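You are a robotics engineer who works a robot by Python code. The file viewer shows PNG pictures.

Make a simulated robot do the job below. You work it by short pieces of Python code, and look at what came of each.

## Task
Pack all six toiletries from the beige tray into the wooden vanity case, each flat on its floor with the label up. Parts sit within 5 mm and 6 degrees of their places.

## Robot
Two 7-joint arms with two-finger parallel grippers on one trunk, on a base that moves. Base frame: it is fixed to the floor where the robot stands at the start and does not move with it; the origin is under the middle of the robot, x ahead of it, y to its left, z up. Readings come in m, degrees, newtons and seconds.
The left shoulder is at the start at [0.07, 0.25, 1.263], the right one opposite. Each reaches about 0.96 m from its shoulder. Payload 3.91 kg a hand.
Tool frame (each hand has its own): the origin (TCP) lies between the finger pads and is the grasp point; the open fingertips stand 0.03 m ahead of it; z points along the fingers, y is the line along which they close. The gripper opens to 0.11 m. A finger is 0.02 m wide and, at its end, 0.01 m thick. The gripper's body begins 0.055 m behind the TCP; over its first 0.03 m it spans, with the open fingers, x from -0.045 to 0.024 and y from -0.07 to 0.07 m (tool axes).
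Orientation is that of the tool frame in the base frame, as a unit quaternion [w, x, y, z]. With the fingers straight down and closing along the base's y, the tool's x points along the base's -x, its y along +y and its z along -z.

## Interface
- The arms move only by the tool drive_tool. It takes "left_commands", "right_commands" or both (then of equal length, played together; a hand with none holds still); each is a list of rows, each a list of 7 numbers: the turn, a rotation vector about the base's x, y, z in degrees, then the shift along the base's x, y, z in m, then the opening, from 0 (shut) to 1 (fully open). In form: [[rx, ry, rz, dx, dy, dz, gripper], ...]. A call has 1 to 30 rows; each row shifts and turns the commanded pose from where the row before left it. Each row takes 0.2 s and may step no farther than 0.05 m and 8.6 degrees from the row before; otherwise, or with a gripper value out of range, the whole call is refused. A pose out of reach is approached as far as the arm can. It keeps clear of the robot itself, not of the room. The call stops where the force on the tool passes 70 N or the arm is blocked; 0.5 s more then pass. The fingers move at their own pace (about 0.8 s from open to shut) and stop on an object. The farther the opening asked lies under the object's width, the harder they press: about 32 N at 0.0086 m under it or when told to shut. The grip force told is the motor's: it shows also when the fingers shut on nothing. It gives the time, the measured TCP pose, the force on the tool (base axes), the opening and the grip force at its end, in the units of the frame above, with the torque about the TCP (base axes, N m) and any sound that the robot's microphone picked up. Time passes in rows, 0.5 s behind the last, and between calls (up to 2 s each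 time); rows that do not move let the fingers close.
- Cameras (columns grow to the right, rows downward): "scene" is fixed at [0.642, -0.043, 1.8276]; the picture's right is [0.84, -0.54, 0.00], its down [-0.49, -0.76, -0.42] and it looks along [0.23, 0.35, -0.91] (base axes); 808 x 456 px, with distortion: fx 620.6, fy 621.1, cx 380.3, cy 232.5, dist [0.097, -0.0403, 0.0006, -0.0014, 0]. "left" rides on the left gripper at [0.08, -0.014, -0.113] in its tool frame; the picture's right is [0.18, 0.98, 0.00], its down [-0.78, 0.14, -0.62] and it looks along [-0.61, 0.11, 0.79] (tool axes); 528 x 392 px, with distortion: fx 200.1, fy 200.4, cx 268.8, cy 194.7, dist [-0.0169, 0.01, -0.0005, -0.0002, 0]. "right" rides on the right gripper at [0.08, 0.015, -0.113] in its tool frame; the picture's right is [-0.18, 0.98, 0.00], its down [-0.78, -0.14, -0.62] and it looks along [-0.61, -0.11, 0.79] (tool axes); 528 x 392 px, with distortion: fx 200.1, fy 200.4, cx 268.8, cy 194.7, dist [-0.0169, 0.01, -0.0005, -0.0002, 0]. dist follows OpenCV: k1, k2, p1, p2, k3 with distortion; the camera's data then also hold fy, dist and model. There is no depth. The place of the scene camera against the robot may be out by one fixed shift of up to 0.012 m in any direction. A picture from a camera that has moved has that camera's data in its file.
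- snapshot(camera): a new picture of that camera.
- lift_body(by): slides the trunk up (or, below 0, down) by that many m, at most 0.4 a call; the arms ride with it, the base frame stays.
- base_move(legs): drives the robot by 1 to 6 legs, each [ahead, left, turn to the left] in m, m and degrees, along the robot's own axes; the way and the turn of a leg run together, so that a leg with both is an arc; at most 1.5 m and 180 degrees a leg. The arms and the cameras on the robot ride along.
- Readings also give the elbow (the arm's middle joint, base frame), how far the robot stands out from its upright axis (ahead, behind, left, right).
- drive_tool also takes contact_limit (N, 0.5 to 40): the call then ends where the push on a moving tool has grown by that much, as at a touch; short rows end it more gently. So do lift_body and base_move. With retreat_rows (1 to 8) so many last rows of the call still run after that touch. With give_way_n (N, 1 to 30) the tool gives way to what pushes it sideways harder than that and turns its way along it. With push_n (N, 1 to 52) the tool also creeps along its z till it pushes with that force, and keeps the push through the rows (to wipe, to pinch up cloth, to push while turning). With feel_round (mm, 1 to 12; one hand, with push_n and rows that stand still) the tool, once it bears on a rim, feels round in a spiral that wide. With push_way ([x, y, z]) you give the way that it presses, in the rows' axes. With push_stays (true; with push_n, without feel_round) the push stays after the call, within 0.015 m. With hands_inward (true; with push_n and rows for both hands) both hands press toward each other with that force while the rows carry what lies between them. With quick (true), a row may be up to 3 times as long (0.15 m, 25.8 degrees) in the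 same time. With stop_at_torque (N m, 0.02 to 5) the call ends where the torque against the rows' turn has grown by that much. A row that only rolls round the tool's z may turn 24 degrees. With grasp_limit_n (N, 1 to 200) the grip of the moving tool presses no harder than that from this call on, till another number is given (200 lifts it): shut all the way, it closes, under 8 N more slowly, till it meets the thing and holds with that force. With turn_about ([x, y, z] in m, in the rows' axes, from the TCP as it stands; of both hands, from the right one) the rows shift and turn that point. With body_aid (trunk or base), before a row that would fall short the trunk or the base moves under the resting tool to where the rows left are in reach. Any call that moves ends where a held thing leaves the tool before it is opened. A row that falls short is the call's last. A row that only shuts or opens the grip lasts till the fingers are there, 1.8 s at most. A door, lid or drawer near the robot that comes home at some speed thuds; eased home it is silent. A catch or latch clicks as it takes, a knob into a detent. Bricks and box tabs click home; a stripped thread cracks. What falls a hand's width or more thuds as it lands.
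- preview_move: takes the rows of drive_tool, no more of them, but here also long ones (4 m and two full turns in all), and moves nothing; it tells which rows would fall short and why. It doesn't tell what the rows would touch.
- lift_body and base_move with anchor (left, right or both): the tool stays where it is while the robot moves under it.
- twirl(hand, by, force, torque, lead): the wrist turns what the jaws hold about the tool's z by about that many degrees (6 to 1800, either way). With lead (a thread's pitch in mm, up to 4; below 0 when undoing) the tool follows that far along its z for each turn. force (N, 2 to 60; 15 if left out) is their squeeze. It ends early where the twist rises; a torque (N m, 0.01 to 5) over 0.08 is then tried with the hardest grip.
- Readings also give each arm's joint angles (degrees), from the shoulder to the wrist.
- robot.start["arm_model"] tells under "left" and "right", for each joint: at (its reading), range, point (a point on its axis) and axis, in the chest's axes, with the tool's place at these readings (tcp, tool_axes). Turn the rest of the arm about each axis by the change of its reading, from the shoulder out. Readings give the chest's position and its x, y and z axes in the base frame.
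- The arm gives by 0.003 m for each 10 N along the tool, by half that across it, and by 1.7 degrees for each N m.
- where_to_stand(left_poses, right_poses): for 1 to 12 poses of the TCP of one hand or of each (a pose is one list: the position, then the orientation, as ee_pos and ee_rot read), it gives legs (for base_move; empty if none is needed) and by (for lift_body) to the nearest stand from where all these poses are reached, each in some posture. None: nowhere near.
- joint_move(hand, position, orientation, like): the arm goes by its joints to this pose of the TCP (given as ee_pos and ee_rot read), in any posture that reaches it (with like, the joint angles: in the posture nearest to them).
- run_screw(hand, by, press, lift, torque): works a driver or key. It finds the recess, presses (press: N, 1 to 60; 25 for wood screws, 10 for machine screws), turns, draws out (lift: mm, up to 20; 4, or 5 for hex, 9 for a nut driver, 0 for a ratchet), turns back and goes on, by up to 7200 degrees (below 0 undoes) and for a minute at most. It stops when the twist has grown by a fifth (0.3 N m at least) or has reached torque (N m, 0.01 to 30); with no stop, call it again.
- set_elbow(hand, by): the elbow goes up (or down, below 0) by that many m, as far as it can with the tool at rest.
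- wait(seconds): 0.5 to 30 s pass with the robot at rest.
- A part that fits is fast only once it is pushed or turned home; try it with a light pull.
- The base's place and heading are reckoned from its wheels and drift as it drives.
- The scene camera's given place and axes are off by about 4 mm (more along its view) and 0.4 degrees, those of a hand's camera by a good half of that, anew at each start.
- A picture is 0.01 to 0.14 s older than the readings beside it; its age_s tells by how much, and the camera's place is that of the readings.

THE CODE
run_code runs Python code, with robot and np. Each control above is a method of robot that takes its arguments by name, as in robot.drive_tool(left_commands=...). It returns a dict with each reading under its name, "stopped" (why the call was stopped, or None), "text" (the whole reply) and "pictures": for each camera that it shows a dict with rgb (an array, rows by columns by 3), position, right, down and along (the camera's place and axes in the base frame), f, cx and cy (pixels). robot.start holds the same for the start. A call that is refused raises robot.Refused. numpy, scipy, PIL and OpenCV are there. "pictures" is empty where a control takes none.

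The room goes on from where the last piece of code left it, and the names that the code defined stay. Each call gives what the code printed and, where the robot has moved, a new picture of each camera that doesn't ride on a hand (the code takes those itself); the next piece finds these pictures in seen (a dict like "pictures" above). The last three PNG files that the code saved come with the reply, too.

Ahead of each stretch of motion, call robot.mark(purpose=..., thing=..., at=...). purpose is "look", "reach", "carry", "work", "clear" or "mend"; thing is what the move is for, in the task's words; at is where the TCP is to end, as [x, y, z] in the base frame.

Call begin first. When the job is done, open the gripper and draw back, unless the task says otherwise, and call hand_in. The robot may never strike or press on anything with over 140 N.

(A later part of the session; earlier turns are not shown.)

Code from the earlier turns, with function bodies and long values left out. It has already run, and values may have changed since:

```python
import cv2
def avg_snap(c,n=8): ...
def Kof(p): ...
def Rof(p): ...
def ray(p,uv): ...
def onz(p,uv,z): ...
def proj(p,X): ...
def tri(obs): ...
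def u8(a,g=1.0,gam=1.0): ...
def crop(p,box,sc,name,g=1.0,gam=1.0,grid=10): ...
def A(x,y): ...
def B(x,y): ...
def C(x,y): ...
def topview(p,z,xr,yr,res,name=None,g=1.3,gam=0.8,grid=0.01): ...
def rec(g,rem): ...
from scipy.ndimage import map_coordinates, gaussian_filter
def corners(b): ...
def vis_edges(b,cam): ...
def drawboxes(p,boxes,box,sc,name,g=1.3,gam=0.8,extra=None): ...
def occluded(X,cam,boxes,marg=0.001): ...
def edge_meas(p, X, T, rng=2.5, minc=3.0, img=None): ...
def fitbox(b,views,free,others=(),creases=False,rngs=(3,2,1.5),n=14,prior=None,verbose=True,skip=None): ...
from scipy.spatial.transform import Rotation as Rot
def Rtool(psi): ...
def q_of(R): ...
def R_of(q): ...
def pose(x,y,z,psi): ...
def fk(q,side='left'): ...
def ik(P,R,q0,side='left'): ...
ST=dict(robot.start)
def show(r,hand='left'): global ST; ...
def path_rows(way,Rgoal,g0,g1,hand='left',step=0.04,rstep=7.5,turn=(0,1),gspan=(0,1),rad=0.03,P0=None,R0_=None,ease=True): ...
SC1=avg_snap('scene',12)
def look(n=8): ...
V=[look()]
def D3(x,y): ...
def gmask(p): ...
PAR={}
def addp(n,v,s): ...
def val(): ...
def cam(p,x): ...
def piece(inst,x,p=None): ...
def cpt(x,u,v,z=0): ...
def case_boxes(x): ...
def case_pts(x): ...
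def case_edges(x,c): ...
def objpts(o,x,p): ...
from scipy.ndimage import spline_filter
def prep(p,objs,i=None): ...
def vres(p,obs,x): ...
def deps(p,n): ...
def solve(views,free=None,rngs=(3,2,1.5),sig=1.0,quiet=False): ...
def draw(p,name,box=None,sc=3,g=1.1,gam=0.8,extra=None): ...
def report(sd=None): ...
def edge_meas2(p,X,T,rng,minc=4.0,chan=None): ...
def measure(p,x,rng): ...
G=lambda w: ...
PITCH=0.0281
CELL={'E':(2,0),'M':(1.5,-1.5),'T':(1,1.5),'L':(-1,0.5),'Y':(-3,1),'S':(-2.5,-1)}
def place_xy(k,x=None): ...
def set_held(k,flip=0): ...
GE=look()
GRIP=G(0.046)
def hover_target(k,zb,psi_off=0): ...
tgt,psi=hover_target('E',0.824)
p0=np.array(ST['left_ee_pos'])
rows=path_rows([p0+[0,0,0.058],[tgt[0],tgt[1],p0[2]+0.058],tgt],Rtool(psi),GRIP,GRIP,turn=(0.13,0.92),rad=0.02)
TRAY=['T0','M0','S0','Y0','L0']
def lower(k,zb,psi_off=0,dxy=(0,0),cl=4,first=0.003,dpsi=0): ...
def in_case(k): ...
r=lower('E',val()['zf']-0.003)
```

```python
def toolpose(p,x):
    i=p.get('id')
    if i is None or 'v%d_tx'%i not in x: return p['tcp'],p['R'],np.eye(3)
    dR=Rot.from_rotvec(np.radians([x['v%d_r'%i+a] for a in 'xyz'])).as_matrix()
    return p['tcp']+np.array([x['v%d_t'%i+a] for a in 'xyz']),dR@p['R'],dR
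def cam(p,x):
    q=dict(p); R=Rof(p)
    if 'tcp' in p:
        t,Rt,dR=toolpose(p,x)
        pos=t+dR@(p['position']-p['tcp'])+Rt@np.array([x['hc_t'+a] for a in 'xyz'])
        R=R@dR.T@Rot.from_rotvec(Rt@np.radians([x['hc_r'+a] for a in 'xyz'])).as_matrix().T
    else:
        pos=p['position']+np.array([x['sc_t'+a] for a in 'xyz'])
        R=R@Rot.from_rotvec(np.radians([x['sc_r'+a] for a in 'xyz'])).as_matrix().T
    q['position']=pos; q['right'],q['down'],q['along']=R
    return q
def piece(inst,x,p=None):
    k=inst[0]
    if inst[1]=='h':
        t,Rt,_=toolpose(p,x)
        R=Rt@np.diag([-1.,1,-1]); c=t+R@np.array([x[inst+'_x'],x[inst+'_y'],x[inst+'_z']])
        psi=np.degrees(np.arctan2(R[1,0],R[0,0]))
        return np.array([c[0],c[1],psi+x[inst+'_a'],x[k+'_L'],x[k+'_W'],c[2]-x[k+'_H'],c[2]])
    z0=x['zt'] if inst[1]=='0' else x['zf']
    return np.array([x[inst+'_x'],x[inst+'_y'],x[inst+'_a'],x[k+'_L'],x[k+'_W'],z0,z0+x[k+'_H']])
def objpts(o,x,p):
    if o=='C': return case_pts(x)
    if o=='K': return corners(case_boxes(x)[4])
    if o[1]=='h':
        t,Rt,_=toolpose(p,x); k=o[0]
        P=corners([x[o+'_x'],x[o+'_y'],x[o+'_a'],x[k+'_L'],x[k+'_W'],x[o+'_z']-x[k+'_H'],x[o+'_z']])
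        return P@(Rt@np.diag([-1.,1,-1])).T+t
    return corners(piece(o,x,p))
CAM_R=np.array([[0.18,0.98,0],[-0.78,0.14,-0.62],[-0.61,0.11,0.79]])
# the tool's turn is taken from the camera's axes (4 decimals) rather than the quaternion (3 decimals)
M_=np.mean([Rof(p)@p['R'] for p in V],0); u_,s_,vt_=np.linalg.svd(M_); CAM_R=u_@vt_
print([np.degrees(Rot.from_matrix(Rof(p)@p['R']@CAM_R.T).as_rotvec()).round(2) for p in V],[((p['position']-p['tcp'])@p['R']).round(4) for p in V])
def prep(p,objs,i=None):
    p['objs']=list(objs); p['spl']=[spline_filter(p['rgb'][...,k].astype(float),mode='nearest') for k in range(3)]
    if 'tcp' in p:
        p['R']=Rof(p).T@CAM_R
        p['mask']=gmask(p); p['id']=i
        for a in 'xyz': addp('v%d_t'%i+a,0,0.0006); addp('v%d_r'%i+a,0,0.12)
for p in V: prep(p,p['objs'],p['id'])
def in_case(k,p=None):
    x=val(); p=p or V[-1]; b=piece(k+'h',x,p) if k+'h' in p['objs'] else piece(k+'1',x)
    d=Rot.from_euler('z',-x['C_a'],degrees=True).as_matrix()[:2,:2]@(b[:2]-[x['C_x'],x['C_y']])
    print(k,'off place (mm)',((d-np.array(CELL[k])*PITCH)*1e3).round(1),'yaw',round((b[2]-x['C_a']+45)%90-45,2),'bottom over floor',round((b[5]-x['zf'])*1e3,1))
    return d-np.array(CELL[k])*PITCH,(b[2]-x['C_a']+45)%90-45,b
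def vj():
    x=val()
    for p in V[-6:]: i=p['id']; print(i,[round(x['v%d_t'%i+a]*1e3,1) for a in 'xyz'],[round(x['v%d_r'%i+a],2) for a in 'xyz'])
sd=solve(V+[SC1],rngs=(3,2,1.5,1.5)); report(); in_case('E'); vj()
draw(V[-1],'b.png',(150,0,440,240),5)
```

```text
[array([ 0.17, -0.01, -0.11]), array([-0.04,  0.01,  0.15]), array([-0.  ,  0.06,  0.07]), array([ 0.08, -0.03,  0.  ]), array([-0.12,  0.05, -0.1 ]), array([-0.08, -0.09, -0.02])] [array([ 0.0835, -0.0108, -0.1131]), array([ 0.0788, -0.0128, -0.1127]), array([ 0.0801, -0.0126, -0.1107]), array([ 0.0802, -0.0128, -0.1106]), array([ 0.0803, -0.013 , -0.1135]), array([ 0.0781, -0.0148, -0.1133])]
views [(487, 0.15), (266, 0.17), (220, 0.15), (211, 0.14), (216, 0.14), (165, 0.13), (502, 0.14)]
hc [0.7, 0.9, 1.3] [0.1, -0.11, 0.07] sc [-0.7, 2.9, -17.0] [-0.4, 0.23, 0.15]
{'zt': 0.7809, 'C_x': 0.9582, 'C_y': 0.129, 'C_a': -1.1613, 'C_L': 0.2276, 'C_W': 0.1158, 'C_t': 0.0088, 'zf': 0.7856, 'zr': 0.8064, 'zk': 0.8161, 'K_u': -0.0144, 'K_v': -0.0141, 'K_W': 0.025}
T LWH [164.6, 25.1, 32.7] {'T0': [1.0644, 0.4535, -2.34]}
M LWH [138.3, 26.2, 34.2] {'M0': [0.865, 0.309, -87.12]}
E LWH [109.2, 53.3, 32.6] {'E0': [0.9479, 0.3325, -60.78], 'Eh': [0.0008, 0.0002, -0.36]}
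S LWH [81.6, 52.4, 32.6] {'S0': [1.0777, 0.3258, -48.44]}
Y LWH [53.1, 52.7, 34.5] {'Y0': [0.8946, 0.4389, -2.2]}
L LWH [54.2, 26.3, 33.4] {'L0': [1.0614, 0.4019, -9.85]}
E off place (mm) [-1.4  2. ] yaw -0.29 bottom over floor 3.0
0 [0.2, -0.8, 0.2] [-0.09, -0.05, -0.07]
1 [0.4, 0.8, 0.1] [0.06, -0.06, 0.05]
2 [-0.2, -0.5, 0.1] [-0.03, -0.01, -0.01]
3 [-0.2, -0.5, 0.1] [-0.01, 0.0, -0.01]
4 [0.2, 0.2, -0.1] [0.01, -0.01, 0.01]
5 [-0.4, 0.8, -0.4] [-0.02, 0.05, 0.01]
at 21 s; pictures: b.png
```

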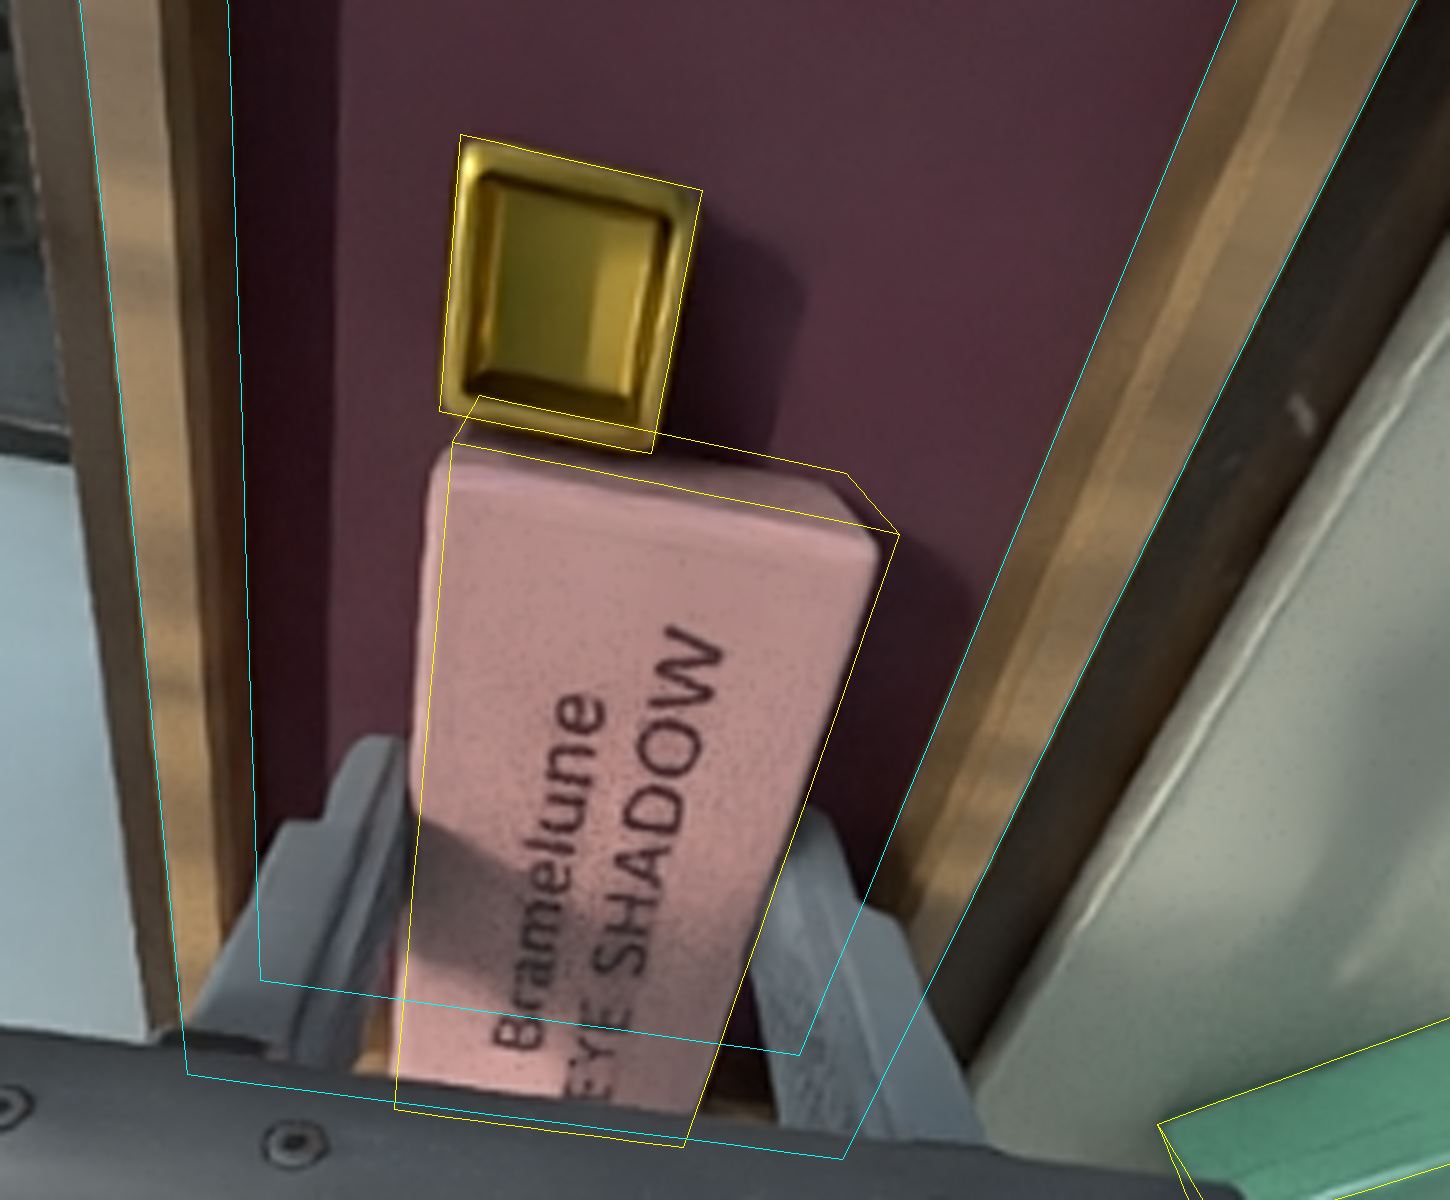

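```python
CAM_T=np.array([0.08,-0.0135,-0.1125])
def prep(p,objs,i=None,st=0.0015,sr=0.12):
    p['objs']=list(objs); p['spl']=[spline_filter(p['rgb'][...,k].astype(float),mode='nearest') for k in range(3)]
    if 'tcp' in p:
        p['R']=Rof(p).T@CAM_R; p.setdefault('tcp_read',p['tcp'].copy()); p['tcp']=p['position']-p['R']@CAM_T
        p['mask']=gmask(p); p['id']=i
        for a in 'xyz': addp('v%d_t'%i+a,0,st); addp('v%d_r'%i+a,0,sr)
for p in V: prep(p,p['objs'],p['id'])
for a in 'xyz': PAR['Eh_'+a][2]=0.003
def vj():
    x=val()
    for p in V[-7:]: i=p['id']; print(i,'fit',[round(x['v%d_t'%i+a]*1e3,1) for a in 'xyz'],[round(x['v%d_r'%i+a],2) for a in 'xyz'],'read-cam',((p['tcp_read']-p['tcp'])*1e3).round(1))
sd=solve(V+[SC1],rngs=(4,3,2,1.5,1.5)); report(); in_case('E'); vj(); print(val()['Eh_z'])
draw(V[-1],'b.png',(150,0,440,240),5)
r=robot.snapshot(camera='left'); print(r['text'],r['taken'],r['pictures']['left']['position'],V[-1]['position'])
```

```text
views [(481, 0.14), (273, 0.16), (219, 0.15), (211, 0.15), (216, 0.14), (181, 0.14), (501, 0.13)]
hc [0.9, 0.2, 0.9] [0.04, -0.1, 0.05] sc [-1.6, 1.4, -15.5] [-0.35, 0.23, 0.15]
{'zt': 0.7811, 'C_x': 0.9579, 'C_y': 0.1287, 'C_a': -1.1395, 'C_L': 0.228, 'C_W': 0.116, 'C_t': 0.0089, 'zf': 0.7856, 'zr': 0.8064, 'zk': 0.8159, 'K_u': -0.0143, 'K_v': -0.0141, 'K_W': 0.0251}
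T LWH [164.9, 25.2, 32.8] {'T0': [1.0642, 0.4537, -2.31]}
M LWH [138.2, 26.3, 34.3] {'M0': [0.8645, 0.309, -87.09]}
E LWH [109.4, 53.3, 32.9] {'E0': [0.9474, 0.3324, -60.76], 'Eh': [0.001, -0.0006, 0.19]}
S LWH [81.8, 52.5, 32.6] {'S0': [1.0775, 0.3257, -48.48]}
Y LWH [53.1, 52.9, 34.7] {'Y0': [0.8941, 0.4391, -2.26]}
L LWH [54.3, 26.4, 33.5] {'L0': [1.0611, 0.402, -9.85]}
E off place (mm) [0.8 0.6] yaw 0.23 bottom over floor 4.7
0 fit [0.3, -1.3, 0.2] [-0.03, -0.02, -0.06] read-cam [ 3.1 -2.8 -0.9]
1 fit [0.4, 0.9, 0.4] [0.02, -0.04, 0.04] read-cam [-1.1  0.7 -0.1]
2 fit [-0.2, -0.4, 0.2] [-0.02, -0.0, -0.0] read-cam [-0.6 -0.5  1.8]
3 fit [-0.3, -0.5, 0.2] [-0.0, 0.0, -0.01] read-cam [-0.6 -0.4  1.7]
4 fit [0.2, 0.3, -0.2] [0.01, -0.01, 0.02] read-cam [ 0.5 -0.4 -0.8]
5 fit [-0.5, 0.9, -0.6] [-0.02, 0.04, 0.01] read-cam [-1.7  1.1 -0.7]
-0.012502437623247058
taken  [0.9341 0.116  0.9488] [0.9341 0.116  0.9488]
at 21 s; pictures: b.png
```

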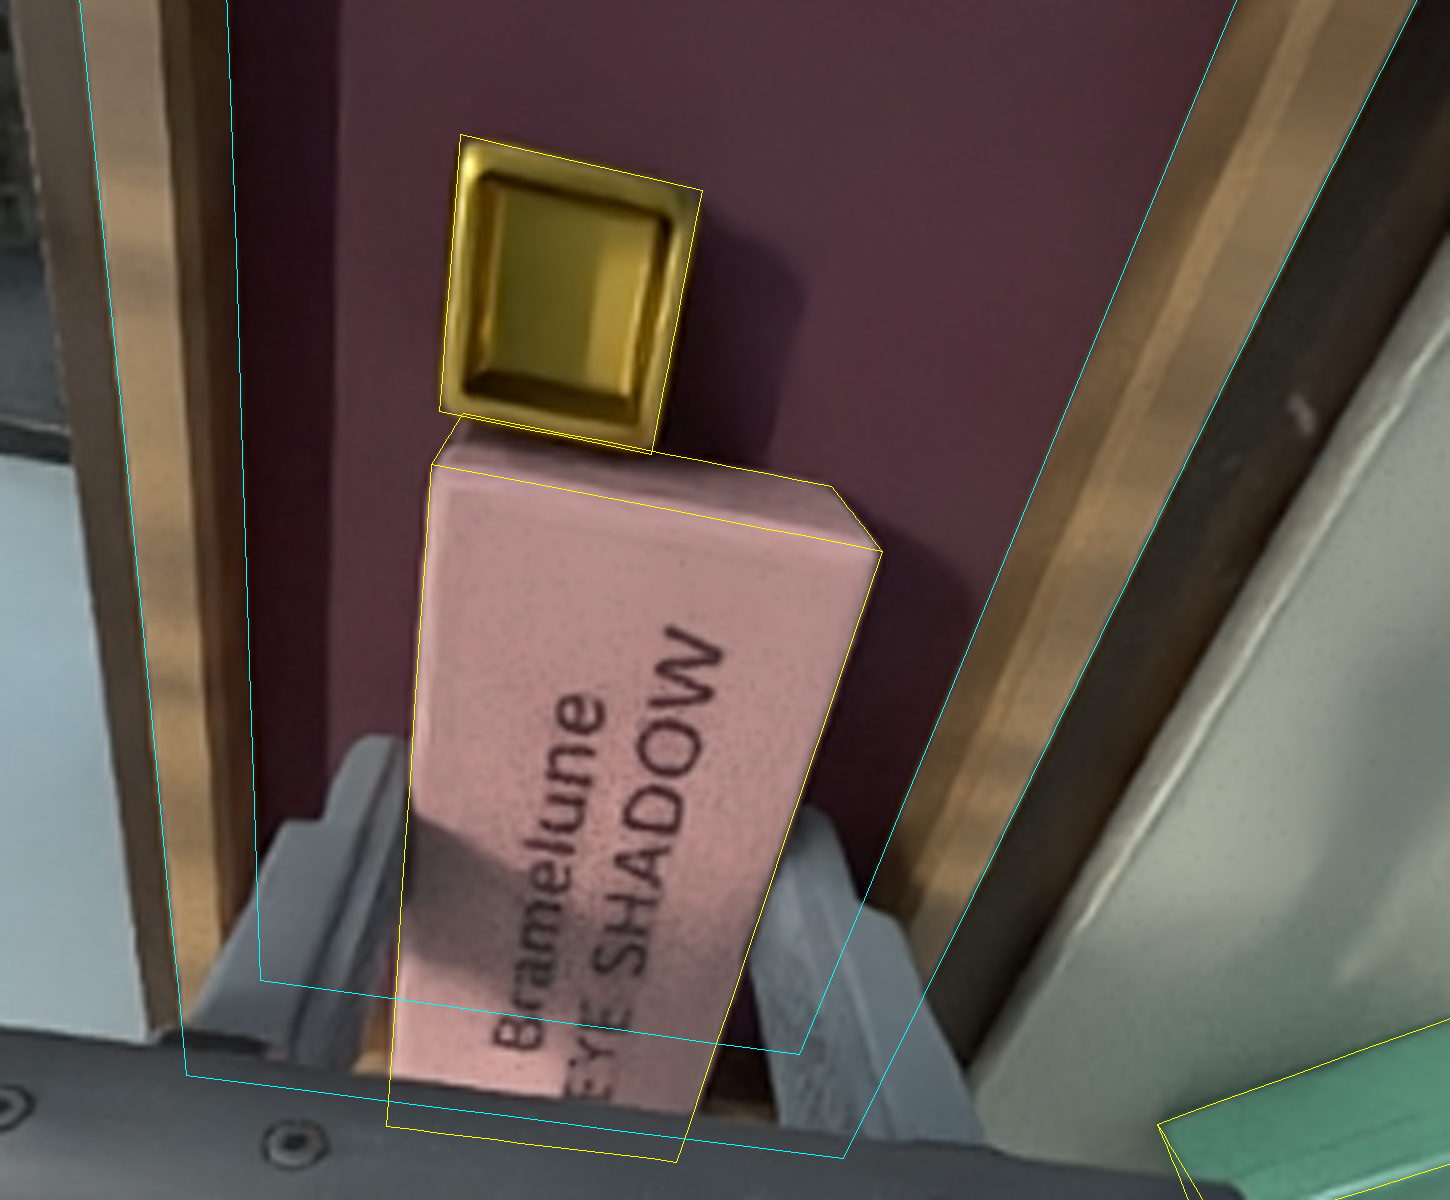

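```python
def placed(k):
    d,a,b=in_case(k); addp(k+'1_x',b[0],0.002); addp(k+'1_y',b[1],0.002); addp(k+'1_a',b[2],1.0); return b
b=placed('E'); print(b)
def grasp_pose(k,off,depth,psi_off=0,offv=0):
    x=val(); a=x[k+'0_a']; c,s=np.cos(np.radians(a)),np.sin(np.radians(a))
    return np.array([x[k+'0_x']+c*off-s*offv,x[k+'0_y']+s*off+c*offv,x['zt']+0.0332-depth+0.03]),a+psi_off
def release_go(wopen,nxt,psi,wnext,thing,nthing,zup=0.888,zh=0.866,turn=(0.15,0.9),rad=0.02):
    p0=np.array(ST['left_ee_pos'])
    robot.mark(purpose='clear',thing=thing,at=[p0[0],p0[1],zup])
    r=robot.drive_tool(left_commands=[[0,0,0,0,0,0,G(wopen)]]); show(r)
    p0=np.array(ST['left_ee_pos'])
    rows=path_rows([[p0[0],p0[1],zup],[nxt[0],nxt[1],zup],[nxt[0],nxt[1],zh]],Rtool(psi),G(wopen),G(wnext),turn=turn,gspan=(0.2,0.8),rad=rad)
    print(len(rows),robot.preview_move(left_commands=rows)['text'])
    robot.mark(purpose='reach',thing=nthing,at=list(nxt))
    r=robot.drive_tool(left_commands=rows); show(r)
tgt,psi=grasp_pose('T',-0.041,0.011); print(tgt,psi)
release_go(0.064,tgt,psi,0.040,'eye shadow','toothbrush')
V.append(look()); prep(V[-1],TRAY+['E1','C','K'],len(V)-1)
SC2=avg_snap('scene',10); prep(SC2,['E1','C','K']); 
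draw(SC2,'a.png',(390,235,580,395),7)
sd=solve(V+[SC1],rngs=(4,2.5,1.5)); report(); vj()
draw(V[-1],'b.png')
```

```text
E off place (mm) [0.8 0.6] yaw 0.23 bottom over floor 4.7
[ 1.0148  0.1282 -0.9078  0.1094  0.0533  0.7903  0.8232]
[1.0232 0.4554 0.8333] -2.3092900663253975
t 21.6 stopped None pos [1.0131, 0.1295, 0.8355] rpy [-0.23 -0.12 -1.15] F [-0.2, 0.3, -1.3] T [0.0, 0.02, 0.0] w 0.0642 gf 0.1
   q [15.0, 69.3, -39.2, 111.7, 62.2, -77.1, 33.6] elbow [0.7056, 0.3181, 1.1178] chest [0.5819, -0.3, 1.2605]
   > left joints allow a turn about the tool's z of: [210.0, -180.0]
12 every row is in reach
t 24.9 stopped None pos [1.0229, 0.4502, 0.867] rpy [ 0.11  0.   -2.64] F [0.2, 0.5, -0.4] T [0.0, 0.01, -0.02] w 0.04 gf 0.0
   q [14.6, 79.3, -32.1, 70.0, 85.6, -70.2, -17.3] elbow [0.6881, 0.3397, 1.1837] chest [0.5819, -0.2992, 1.2605]
   > left joints allow a turn about the tool's z of: [150.0, -190.0]
views [(481, 0.14), (272, 0.16), (220, 0.17), (212, 0.17), (216, 0.14), (180, 0.14), (97, 0.27), (507, 0.12)]
hc [0.2, 0.1, 1.0] [-0.04, -0.09, -0.0] sc [-0.3, 0.7, -17.1] [-0.31, 0.24, 0.2]
{'zt': 0.7822, 'C_x': 0.9582, 'C_y': 0.1288, 'C_a': -1.0925, 'C_L': 0.2275, 'C_W': 0.1158, 'C_t': 0.0089, 'zf': 0.7861, 'zr': 0.8068, 'zk': 0.8166, 'K_u': -0.0143, 'K_v': -0.0141, 'K_W': 0.025}
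T LWH [164.6, 25.2, 32.6] {'T0': [1.064, 0.4531, -2.23]}
M LWH [138.1, 26.3, 33.9] {'M0': [0.8649, 0.3086, -87.04]}
E LWH [109.2, 53.2, 32.6] {'E0': [0.9476, 0.332, -60.71], 'Eh': [0.0014, -0.0006, 0.21], 'E1': [1.0148, 0.1282, -0.91]}
S LWH [81.6, 53.0, 32.3] {'S0': [1.0774, 0.3253, -48.72]}
Y LWH [52.9, 52.7, 34.7] {'Y0': [0.8943, 0.4384, -2.19]}
L LWH [54.2, 26.3, 33.3] {'L0': [1.0611, 0.4016, -9.87]}
0 fit [0.2, -1.5, -0.0] [-0.04, -0.02, -0.06] read-cam [ 3.1 -2.8 -0.9]
1 fit [0.2, 0.8, 0.7] [0.01, -0.04, 0.04] read-cam [-1.1  0.7 -0.1]
2 fit [-0.2, -0.5, 0.7] [-0.03, -0.0, -0.01] read-cam [-0.6 -0.5  1.8]
3 fit [-0.3, -0.5, 0.7] [-0.0, 0.01, -0.02] read-cam [-0.6 -0.4  1.7]
4 fit [0.0, 0.3, -0.0] [0.01, -0.01, 0.01] read-cam [ 0.5 -0.4 -0.8]
5 fit [-0.7, 0.9, -0.4] [-0.01, 0.04, 0.01] read-cam [-1.7  1.1 -0.7]
6 fit [0.7, 0.5, -1.6] [0.03, 0.01, 0.04] read-cam [-1.  -0.2 -1.8]
at 25 s; pictures: scene, a.png, b.png
```

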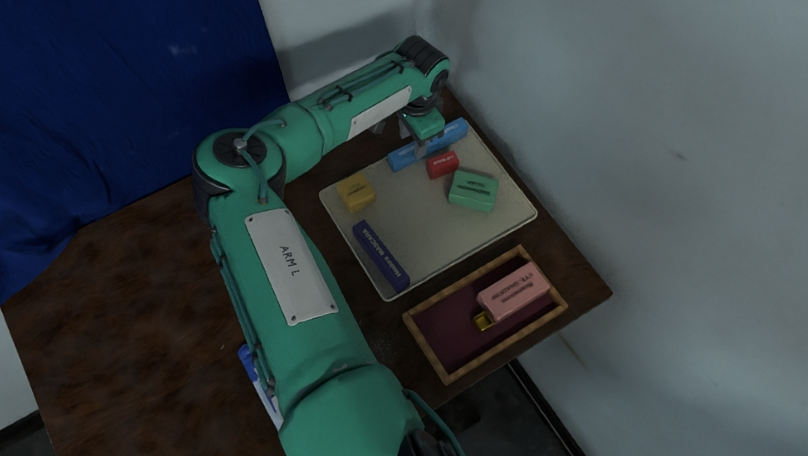

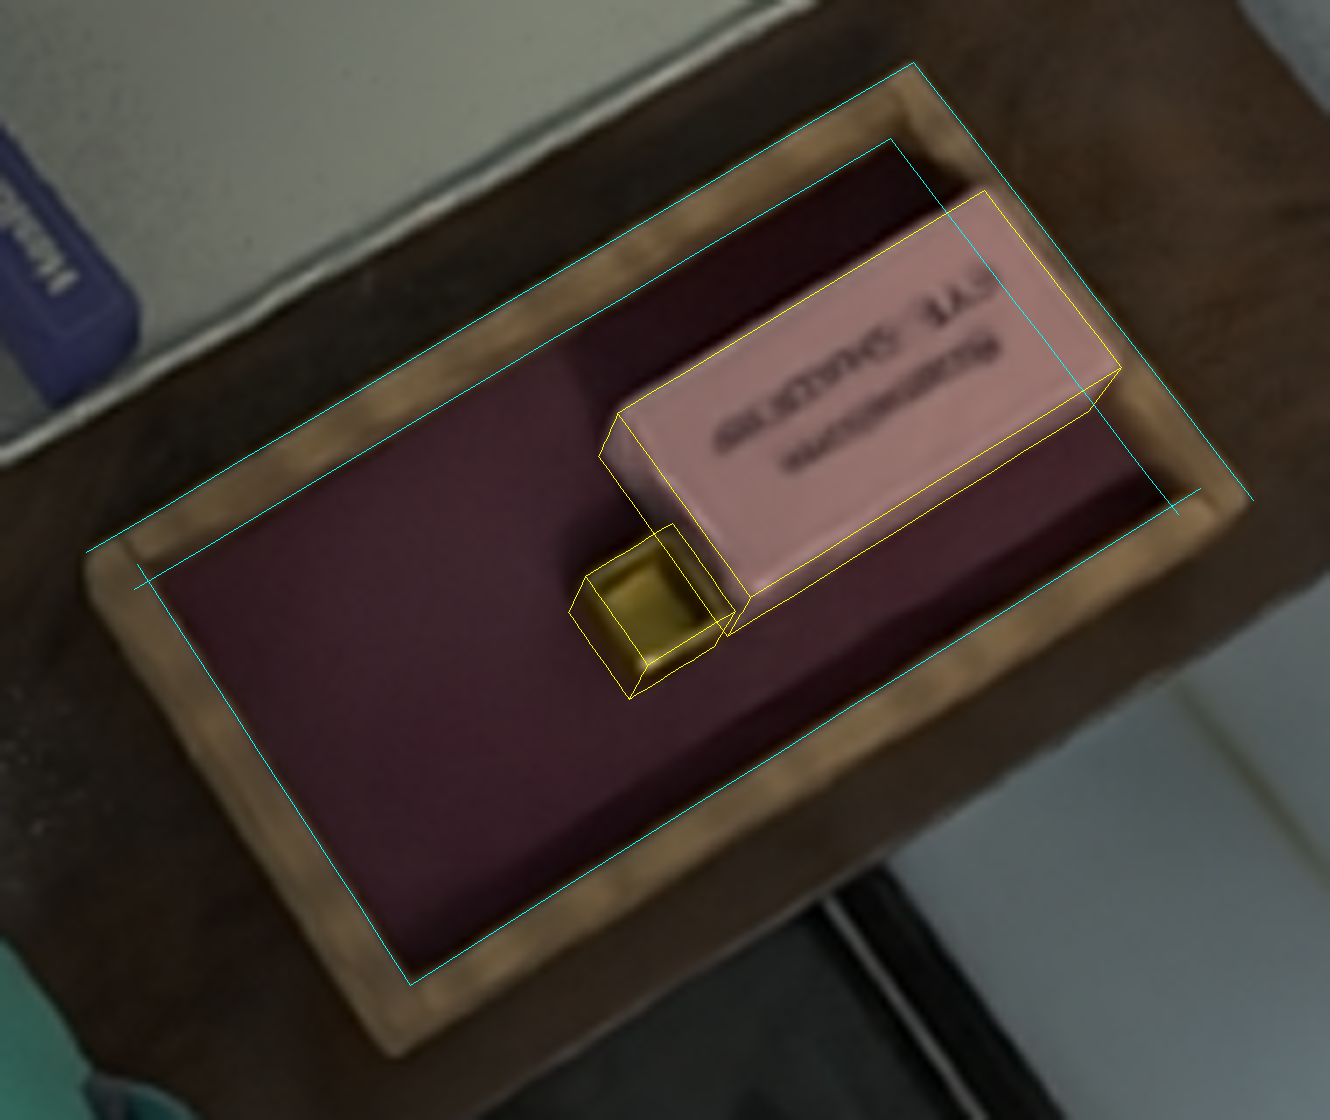

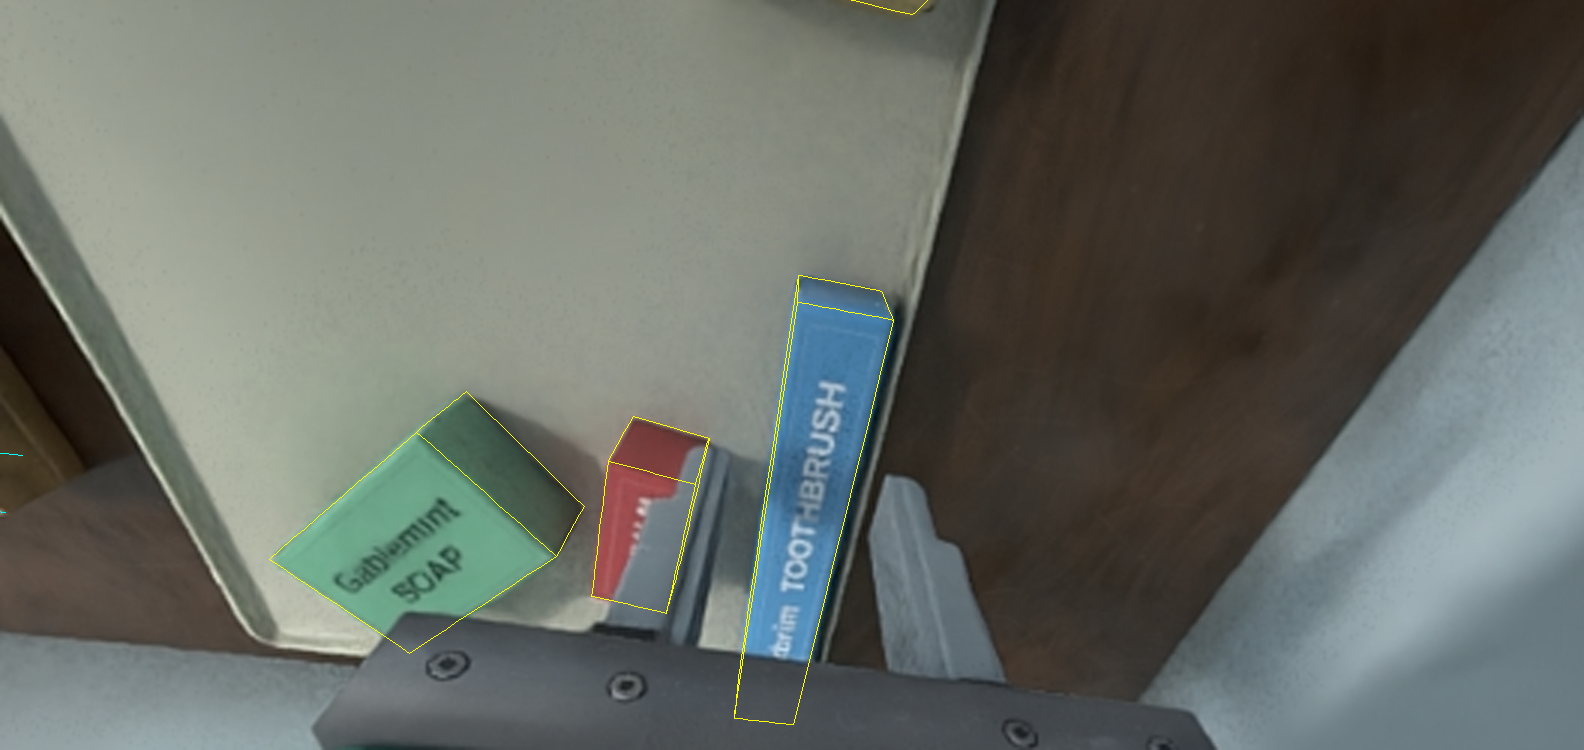

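```python
addp('zf',0.7893,0.0004)
SCS=[SC1,SC2]
sd=solve(V+SCS,rngs=(2,1.5)); report(); in_case('E')
def here():
    t,R,_=toolpose(V[-1],val()); return t,R
def go_grasp(tgt,psi,g0,g1,thing):
    t,R=here(); print('vision tcp',t.round(4),'target',tgt.round(4),'delta',(tgt-t).round(4))
    rows=path_rows([[tgt[0],tgt[1],t[2]-0.012],tgt],Rtool(psi),g0,g1,step=0.016,turn=(0,0.5),gspan=(0,0.5),P0=t,R0_=R,rad=0.008)
    robot.mark(purpose='reach',thing=thing,at=list(tgt))
    r=robot.drive_tool(left_commands=rows); show(r)
tgt,psi=grasp_pose('T',-0.041,0.0115)
go_grasp(tgt,psi,G(0.04),G(0.04),'toothbrush')
V.append(look()); prep(V[-1],TRAY+['E1','C','K'],len(V)-1)
sd=solve(V+SCS,rngs=(4,2.5,1.5)); vj(); print(here()[0],grasp_pose('T',-0.041,0.0115))
draw(V[-1],'b.png')
```

```text
views [(481, 0.14), (272, 0.16), (220, 0.17), (212, 0.16), (216, 0.14), (179, 0.15), (97, 0.26), (504, 0.12), (225, 0.09)]
hc [0.3, -0.1, -1.2] [-0.03, -0.09, 0.02] sc [-1.0, 0.7, -15.5] [-0.29, 0.21, 0.16]
{'zt': 0.7847, 'C_x': 0.9579, 'C_y': 0.1286, 'C_a': -1.1061, 'C_L': 0.227, 'C_W': 0.1154, 'C_t': 0.009, 'zf': 0.7892, 'zr': 0.8094, 'zk': 0.8198, 'K_u': -0.0143, 'K_v': -0.0141, 'K_W': 0.0249}
T LWH [164.5, 25.2, 32.6] {'T0': [1.0638, 0.4528, -2.25]}
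M LWH [137.9, 26.2, 33.9] {'M0': [0.8648, 0.3085, -87.06]}
E LWH [109.0, 53.2, 32.6] {'E0': [0.9474, 0.3318, -60.72], 'Eh': [0.0013, -0.0008, 0.16], 'E1': [1.0158, 0.129, -0.75]}
S LWH [81.6, 52.9, 32.3] {'S0': [1.0771, 0.325, -48.74]}
Y LWH [52.9, 52.6, 34.6] {'Y0': [0.8942, 0.4381, -2.24]}
L LWH [54.1, 26.3, 33.3] {'L0': [1.0609, 0.4012, -9.9]}
E off place (mm) [1.7 1.5] yaw 0.36 bottom over floor 0.0
vision tcp [1.0245 0.4508 0.8673] target [1.0229 0.4544 0.8364] delta [-0.0016  0.0036 -0.0309]
t 26.0 stopped None pos [1.0218, 0.4569, 0.836] rpy [-0.23 -0.12 -2.06] F [-0.4, 0.9, -0.5] T [0.02, 0.03, -0.02] w 0.04 gf 0.0
   q [14.7, 76.2, -32.4, 65.9, 84.5, -68.8, -19.3] elbow [0.6928, 0.3337, 1.1633] chest [0.5817, -0.2993, 1.2605]
   > left joints allow a turn about the tool's z of: [150.0, -190.0]
views [(483, 0.14), (272, 0.16), (221, 0.18), (212, 0.18), (216, 0.15), (181, 0.15), (97, 0.21), (80, 0.33), (508, 0.13), (217, 0.08)]
1 fit [0.3, 0.6, 0.9] [0.0, -0.04, 0.05] read-cam [-1.1  0.7 -0.1]
2 fit [-0.2, -0.7, 0.9] [-0.03, -0.01, -0.0] read-cam [-0.6 -0.5  1.8]
3 fit [-0.3, -0.7, 0.9] [-0.01, 0.0, -0.02] read-cam [-0.6 -0.4  1.7]
4 fit [-0.2, 0.4, 0.2] [0.01, -0.01, 0.01] read-cam [ 0.5 -0.4 -0.8]
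5 fit [-0.9, 1.0, -0.0] [-0.02, 0.05, 0.0] read-cam [-1.7  1.1 -0.7]
6 fit [0.5, 0.4, -1.6] [0.03, 0.01, 0.03] read-cam [-1.  -0.2 -1.8]
7 fit [0.2, -0.0, 0.0] [-0.02, -0.0, -0.01] read-cam [ 0.4  0.3 -0.5]
[1.0216 0.4566 0.8365] (array([1.0228, 0.4543, 0.8363]), -2.1957326893976274)
at 26 s; pictures: scene, b.png
```

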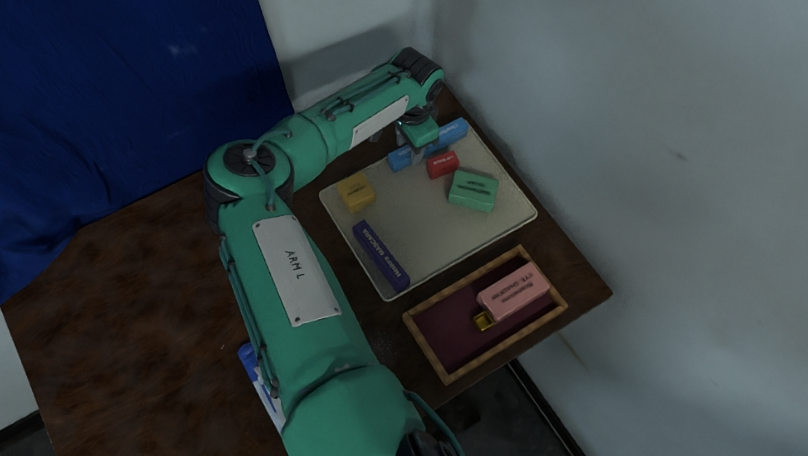

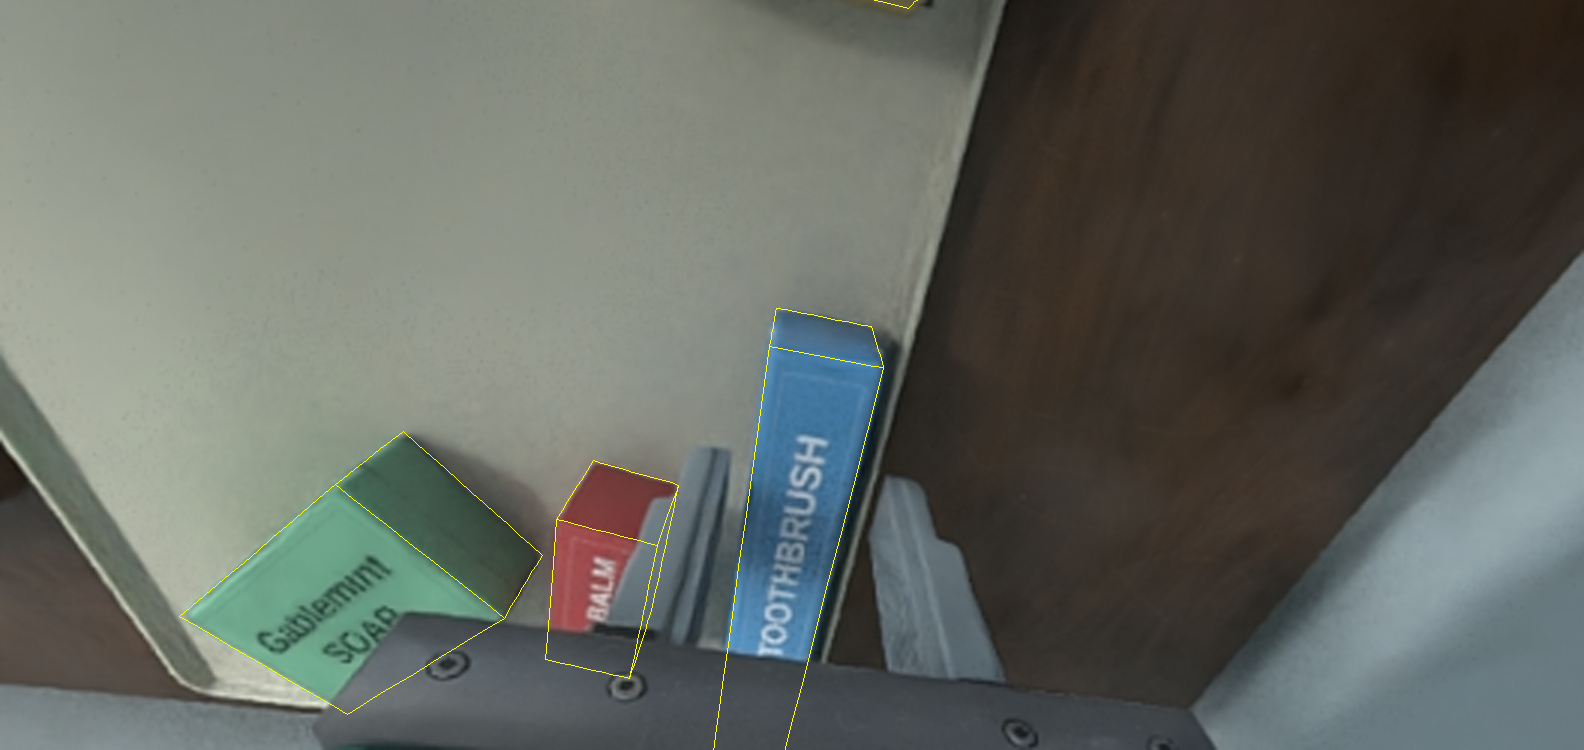

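```python
def close_on(k,tgt,wcmd,thing,corr=0.8):
    global GRIP
    t,R=here(); d=(tgt-t)*corr; GRIP=G(wcmd); w0=G(ST['left_grip_width'])
    robot.mark(purpose='reach',thing=thing,at=list(tgt))
    rows=[[0,0,0,float(d[0]),float(d[1]),float(d[2]),w0-G(0.004)],[0,0,0,0,0,0,GRIP]] if np.linalg.norm(d)>0.0008 else [[0,0,0,0,0,0,GRIP]]
    r=robot.drive_tool(left_commands=rows); show(r)
def grab_view(k,others):
    p=look(); V.append(p); prep(p,others+[k+'h'],len(V)-1)
    x=val(); b=piece(k+'0',x); R=p['R']@np.diag([-1.,1,-1]); psi=np.degrees(np.arctan2(R[1,0],R[0,0]))
    d=R.T@(np.array([b[0],b[1],b[6]])-p['tcp']); a=(b[2]-psi+135)%180-135
    addp(k+'h_x',d[0],0.002); addp(k+'h_y',-0.0006,0.002); addp(k+'h_z',d[2],0.001); addp(k+'h_a',round(a/90)*90,1.0)
    print('held prior',d.round(4),a)
tgt,psi=grasp_pose('T',-0.041,0.0115); tgt[2]=here()[0][2]-0.0005
close_on('T',tgt,0.016,'toothbrush')
TRAY=['M0','S0','Y0','L0']
grab_view('T',TRAY+['E1','C','K'])
sd=solve(V+SCS,rngs=(4,2.5,1.5)); report(); vj()
draw(V[-1],'b.png',(150,60,400,240),6)
```

```text
t 26.6 stopped None pos [1.0246, 0.4533, 0.8361] rpy [-0.23 -0.12 -2.06] F [-0.3, -0.1, 0.4] T [0.03, -0.05, 0.01] w 0.0254 gf 30.5
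   q [15.0, 75.9, -32.5, 65.9, 84.2, -69.0, -19.1] elbow [0.6971, 0.333, 1.1602] chest [0.5818, -0.2993, 1.2605]
   > left joints allow a turn about the tool's z of: [150.0, -190.0]
held prior [ 0.0405  0.0003 -0.0191] -0.05657350765707747
views [(483, 0.15), (273, 0.17), (221, 0.18), (212, 0.18), (216, 0.15), (181, 0.16), (97, 0.19), (80, 0.31), (66, 0.22), (508, 0.13), (217, 0.09)]
hc [0.2, 0.0, -0.8] [0.02, -0.11, -0.01] sc [-0.4, 1.0, -16.2] [-0.31, 0.23, 0.19]
{'zt': 0.7844, 'C_x': 0.9579, 'C_y': 0.1286, 'C_a': -1.0845, 'C_L': 0.2268, 'C_W': 0.1153, 'C_t': 0.009, 'zf': 0.7892, 'zr': 0.8093, 'zk': 0.8199, 'K_u': -0.0143, 'K_v': -0.0141, 'K_W': 0.0248}
T LWH [164.5, 25.4, 32.4] {'T0': [1.0637, 0.4527, -2.18], 'Th': [0.041, -0.0007, 0.06]}
M LWH [138.0, 26.2, 34.0] {'M0': [0.8648, 0.3082, -87.04]}
E LWH [108.9, 53.2, 32.6] {'E0': [0.9474, 0.3317, -60.7], 'Eh': [0.0013, -0.0007, 0.23], 'E1': [1.0158, 0.129, -0.8]}
S LWH [81.6, 53.1, 32.3] {'S0': [1.077, 0.3249, -48.86]}
Y LWH [52.8, 52.5, 34.7] {'Y0': [0.8941, 0.4379, -2.18]}
L LWH [54.0, 26.2, 33.2] {'L0': [1.0608, 0.4012, -10.02]}
2 fit [-0.3, -0.8, 1.0] [-0.03, -0.01, -0.01] read-cam [-0.6 -0.5  1.8]
3 fit [-0.4, -0.8, 1.0] [-0.01, 0.0, -0.02] read-cam [-0.6 -0.4  1.7]
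4 fit [-0.2, 0.4, 0.4] [0.01, -0.0, 0.0] read-cam [ 0.5 -0.4 -0.8]
5 fit [-0.9, 1.0, 0.2] [-0.02, 0.05, 0.0] read-cam [-1.7  1.1 -0.7]
6 fit [0.4, 0.3, -1.4] [0.03, 0.01, 0.02] read-cam [-1.  -0.2 -1.8]
7 fit [0.1, -0.2, 0.2] [-0.02, -0.0, -0.02] read-cam [ 0.4  0.3 -0.5]
8 fit [0.5, 0.3, -0.6] [-0.0, 0.01, 0.05] read-cam [ 1.3 -0.8 -0.1]
at 27 s; pictures: scene, b.png
```

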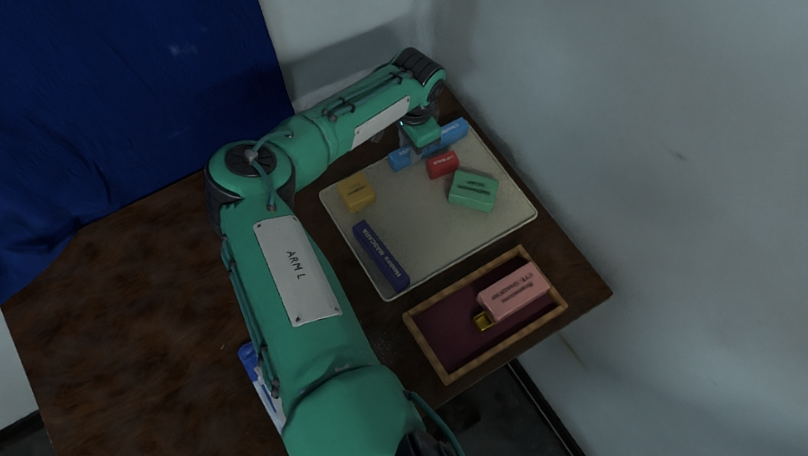

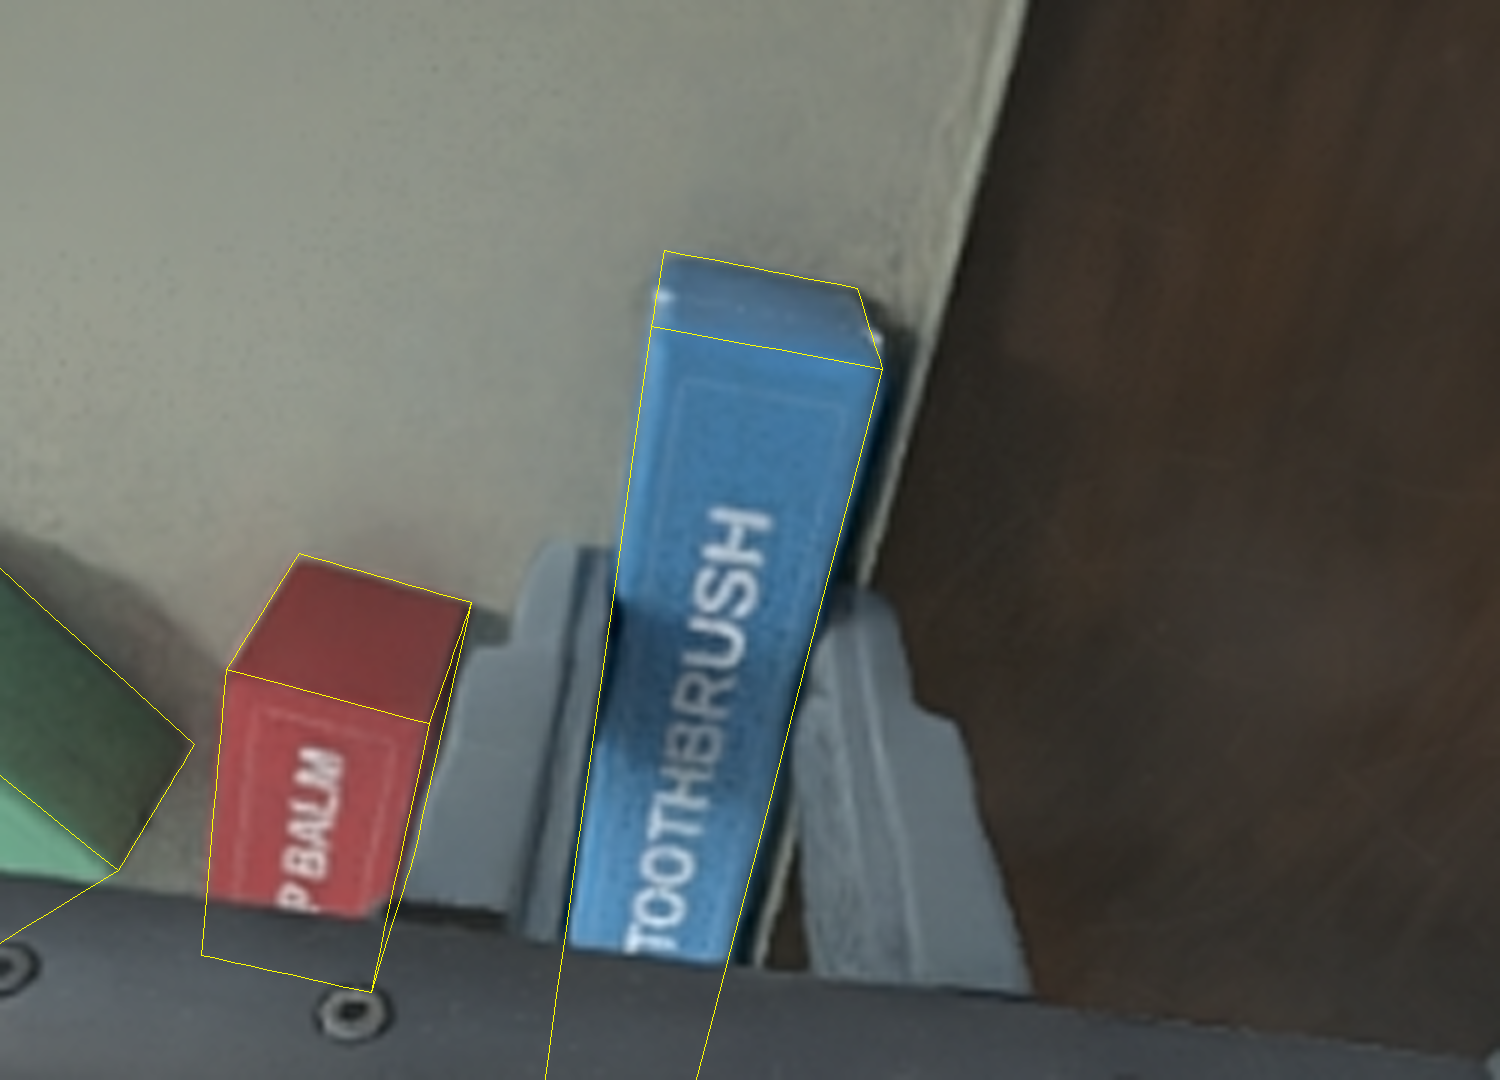

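```python
PITCH=0.028
def carry(k,zb,thing,psi_off=0,dxy=(0,0),lift=0.06,turn=(0.13,0.9),via=None):
    tgt,psi=hover_target(k,zb,psi_off); tgt[:2]+=dxy
    t,R=here()
    way=[t+[0,0,lift]]+([np.r_[via,t[2]+lift]] if via is not None else [])+[[tgt[0],tgt[1],t[2]+lift],tgt]
    rows=path_rows(way,Rtool(psi),GRIP,GRIP,turn=turn,rad=0.018,P0=t,R0_=R,step=0.035)
    print(len(rows),robot.preview_move(left_commands=rows)['text'],tgt.round(4))
    robot.mark(purpose='carry',thing=thing,at=[float(tgt[0]),float(tgt[1]),float(tgt[2]-(zb-0.789))])
    r=robot.drive_tool(left_commands=rows); show(r)
def held_shift(p,q,k):
    # image shift of the held box's top between two pictures
    x=val(); P=objpts(k+'h',x,p)[4:]; uv=proj(cam(p,x),P)
    m=np.zeros((392,528),np.uint8); cv2.fillConvexPoly(m,uv.round().astype(np.int32),1); m=cv2.erode(m,np.ones((5,5),np.uint8))*p['mask']
    f=lambda a:(lambda g:(g-cv2.GaussianBlur(g,(0,0),2.5)))(np.log(a['rgb'].mean(2)+5).astype(np.float32))
    a,b=f(p),f(q); ys,xs=np.nonzero(m); out=[]
    for sel in (ys<np.median(ys),ys>=np.median(ys)):
        best=max(((np.corrcoef(a[ys[sel],xs[sel]],map_coordinates(b,[ys[sel]+dy,xs[sel]+dx],order=1))[0,1],dx,dy) for dx in np.arange(-3,3.1,.25) for dy in np.arange(-4,4.1,.25)))
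        out.append(np.round(best,2))
    print('held shift (corr,dx,dy px)',out)
carry('T',0.829,'toothbrush',dxy=(0,0.001))
V.append(look()); prep(V[-1],TRAY+['E1','Th','C','K'],len(V)-1)
held_shift(V[-2],V[-1],'T')
sd=solve(V+SCS,rngs=(4,2.5,1.5)); report(); vj(); in_case('T'); in_case('E')
draw(V[-1],'b.png',(100,0,440,240),4)
SCx=avg_snap('scene',6); crop(SCx,(390,200,600,395),6,'a.png',1.5,0.7)
```

```text
13 every row is in reach [0.9457 0.1726 0.8802]
t 29.6 stopped None pos [0.9448, 0.1732, 0.879] rpy [ 0.   -0.11 -1.03] F [-0.1, 0.1, -0.5] T [0.0, 0.02, -0.01] w 0.0254 gf 30.5
   q [3.3, 89.8, -36.6, 121.4, 70.6, -61.8, 35.5] elbow [0.6706, 0.3496, 1.248] chest [0.5818, -0.2995, 1.2605]
   > left joints allow a turn about the tool's z of: [200.0, -130.0]
held shift (corr,dx,dy px) [array([0.96, 0.25, 0.  ]), array([0.99, 0.  , 0.  ])]
views [(484, 0.18), (274, 0.16), (220, 0.18), (212, 0.19), (216, 0.15), (179, 0.17), (97, 0.19), (80, 0.32), (66, 0.21), (231, 0.22), (507, 0.14), (217, 0.11)]
hc [0.2, 0.3, -0.1] [0.08, -0.12, -0.03] sc [0.3, 2.1, -16.8] [-0.37, 0.24, 0.21]
{'zt': 0.7835, 'C_x': 0.9582, 'C_y': 0.1287, 'C_a': -1.0694, 'C_L': 0.2264, 'C_W': 0.115, 'C_t': 0.0092, 'zf': 0.7892, 'zr': 0.8086, 'zk': 0.8145, 'K_u': -0.0138, 'K_v': -0.0139, 'K_W': 0.0255}
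T LWH [164.5, 25.4, 32.4] {'T0': [1.0639, 0.4528, -2.16], 'Th': [0.0409, -0.0007, -0.02]}
M LWH [138.9, 26.3, 33.9] {'M0': [0.8649, 0.3077, -87.03]}
E LWH [108.7, 53.2, 33.1] {'E0': [0.9476, 0.3317, -60.66], 'Eh': [0.0013, -0.0005, 0.23], 'E1': [1.0158, 0.1288, -0.5]}
S LWH [81.5, 53.0, 32.4] {'S0': [1.0772, 0.325, -48.85]}
Y LWH [53.0, 52.9, 34.1] {'Y0': [0.8943, 0.4381, -2.09]}
L LWH [54.0, 26.2, 33.2] {'L0': [1.061, 0.4013, -9.97]}
3 fit [-0.4, -0.9, 1.0] [-0.01, 0.0, -0.01] read-cam [-0.6 -0.4  1.7]
4 fit [0.1, 0.4, 0.4] [-0.0, -0.0, -0.0] read-cam [ 0.5 -0.4 -0.8]
5 fit [-0.7, 1.1, 0.2] [-0.03, 0.04, -0.01] read-cam [-1.7  1.1 -0.7]
6 fit [0.5, 0.2, -1.6] [0.03, 0.01, 0.02] read-cam [-1.  -0.2 -1.8]
7 fit [0.2, -0.3, -0.0] [-0.01, 0.0, -0.02] read-cam [ 0.4  0.3 -0.5]
8 fit [0.6, 0.2, -0.8] [0.0, 0.01, 0.05] read-cam [ 1.3 -0.8 -0.1]
9 fit [-1.0, 0.1, 0.6] [0.0, -0.01, -0.0] read-cam [-0.7 -0.7  0.2]
T off place (mm) [-1.5  2.2] yaw -0.01 bottom over floor 39.3
E off place (mm) [1.6 1.1] yaw 0.57 bottom over floor 0.0
at 30 s; pictures: scene, b.png, a.png
```

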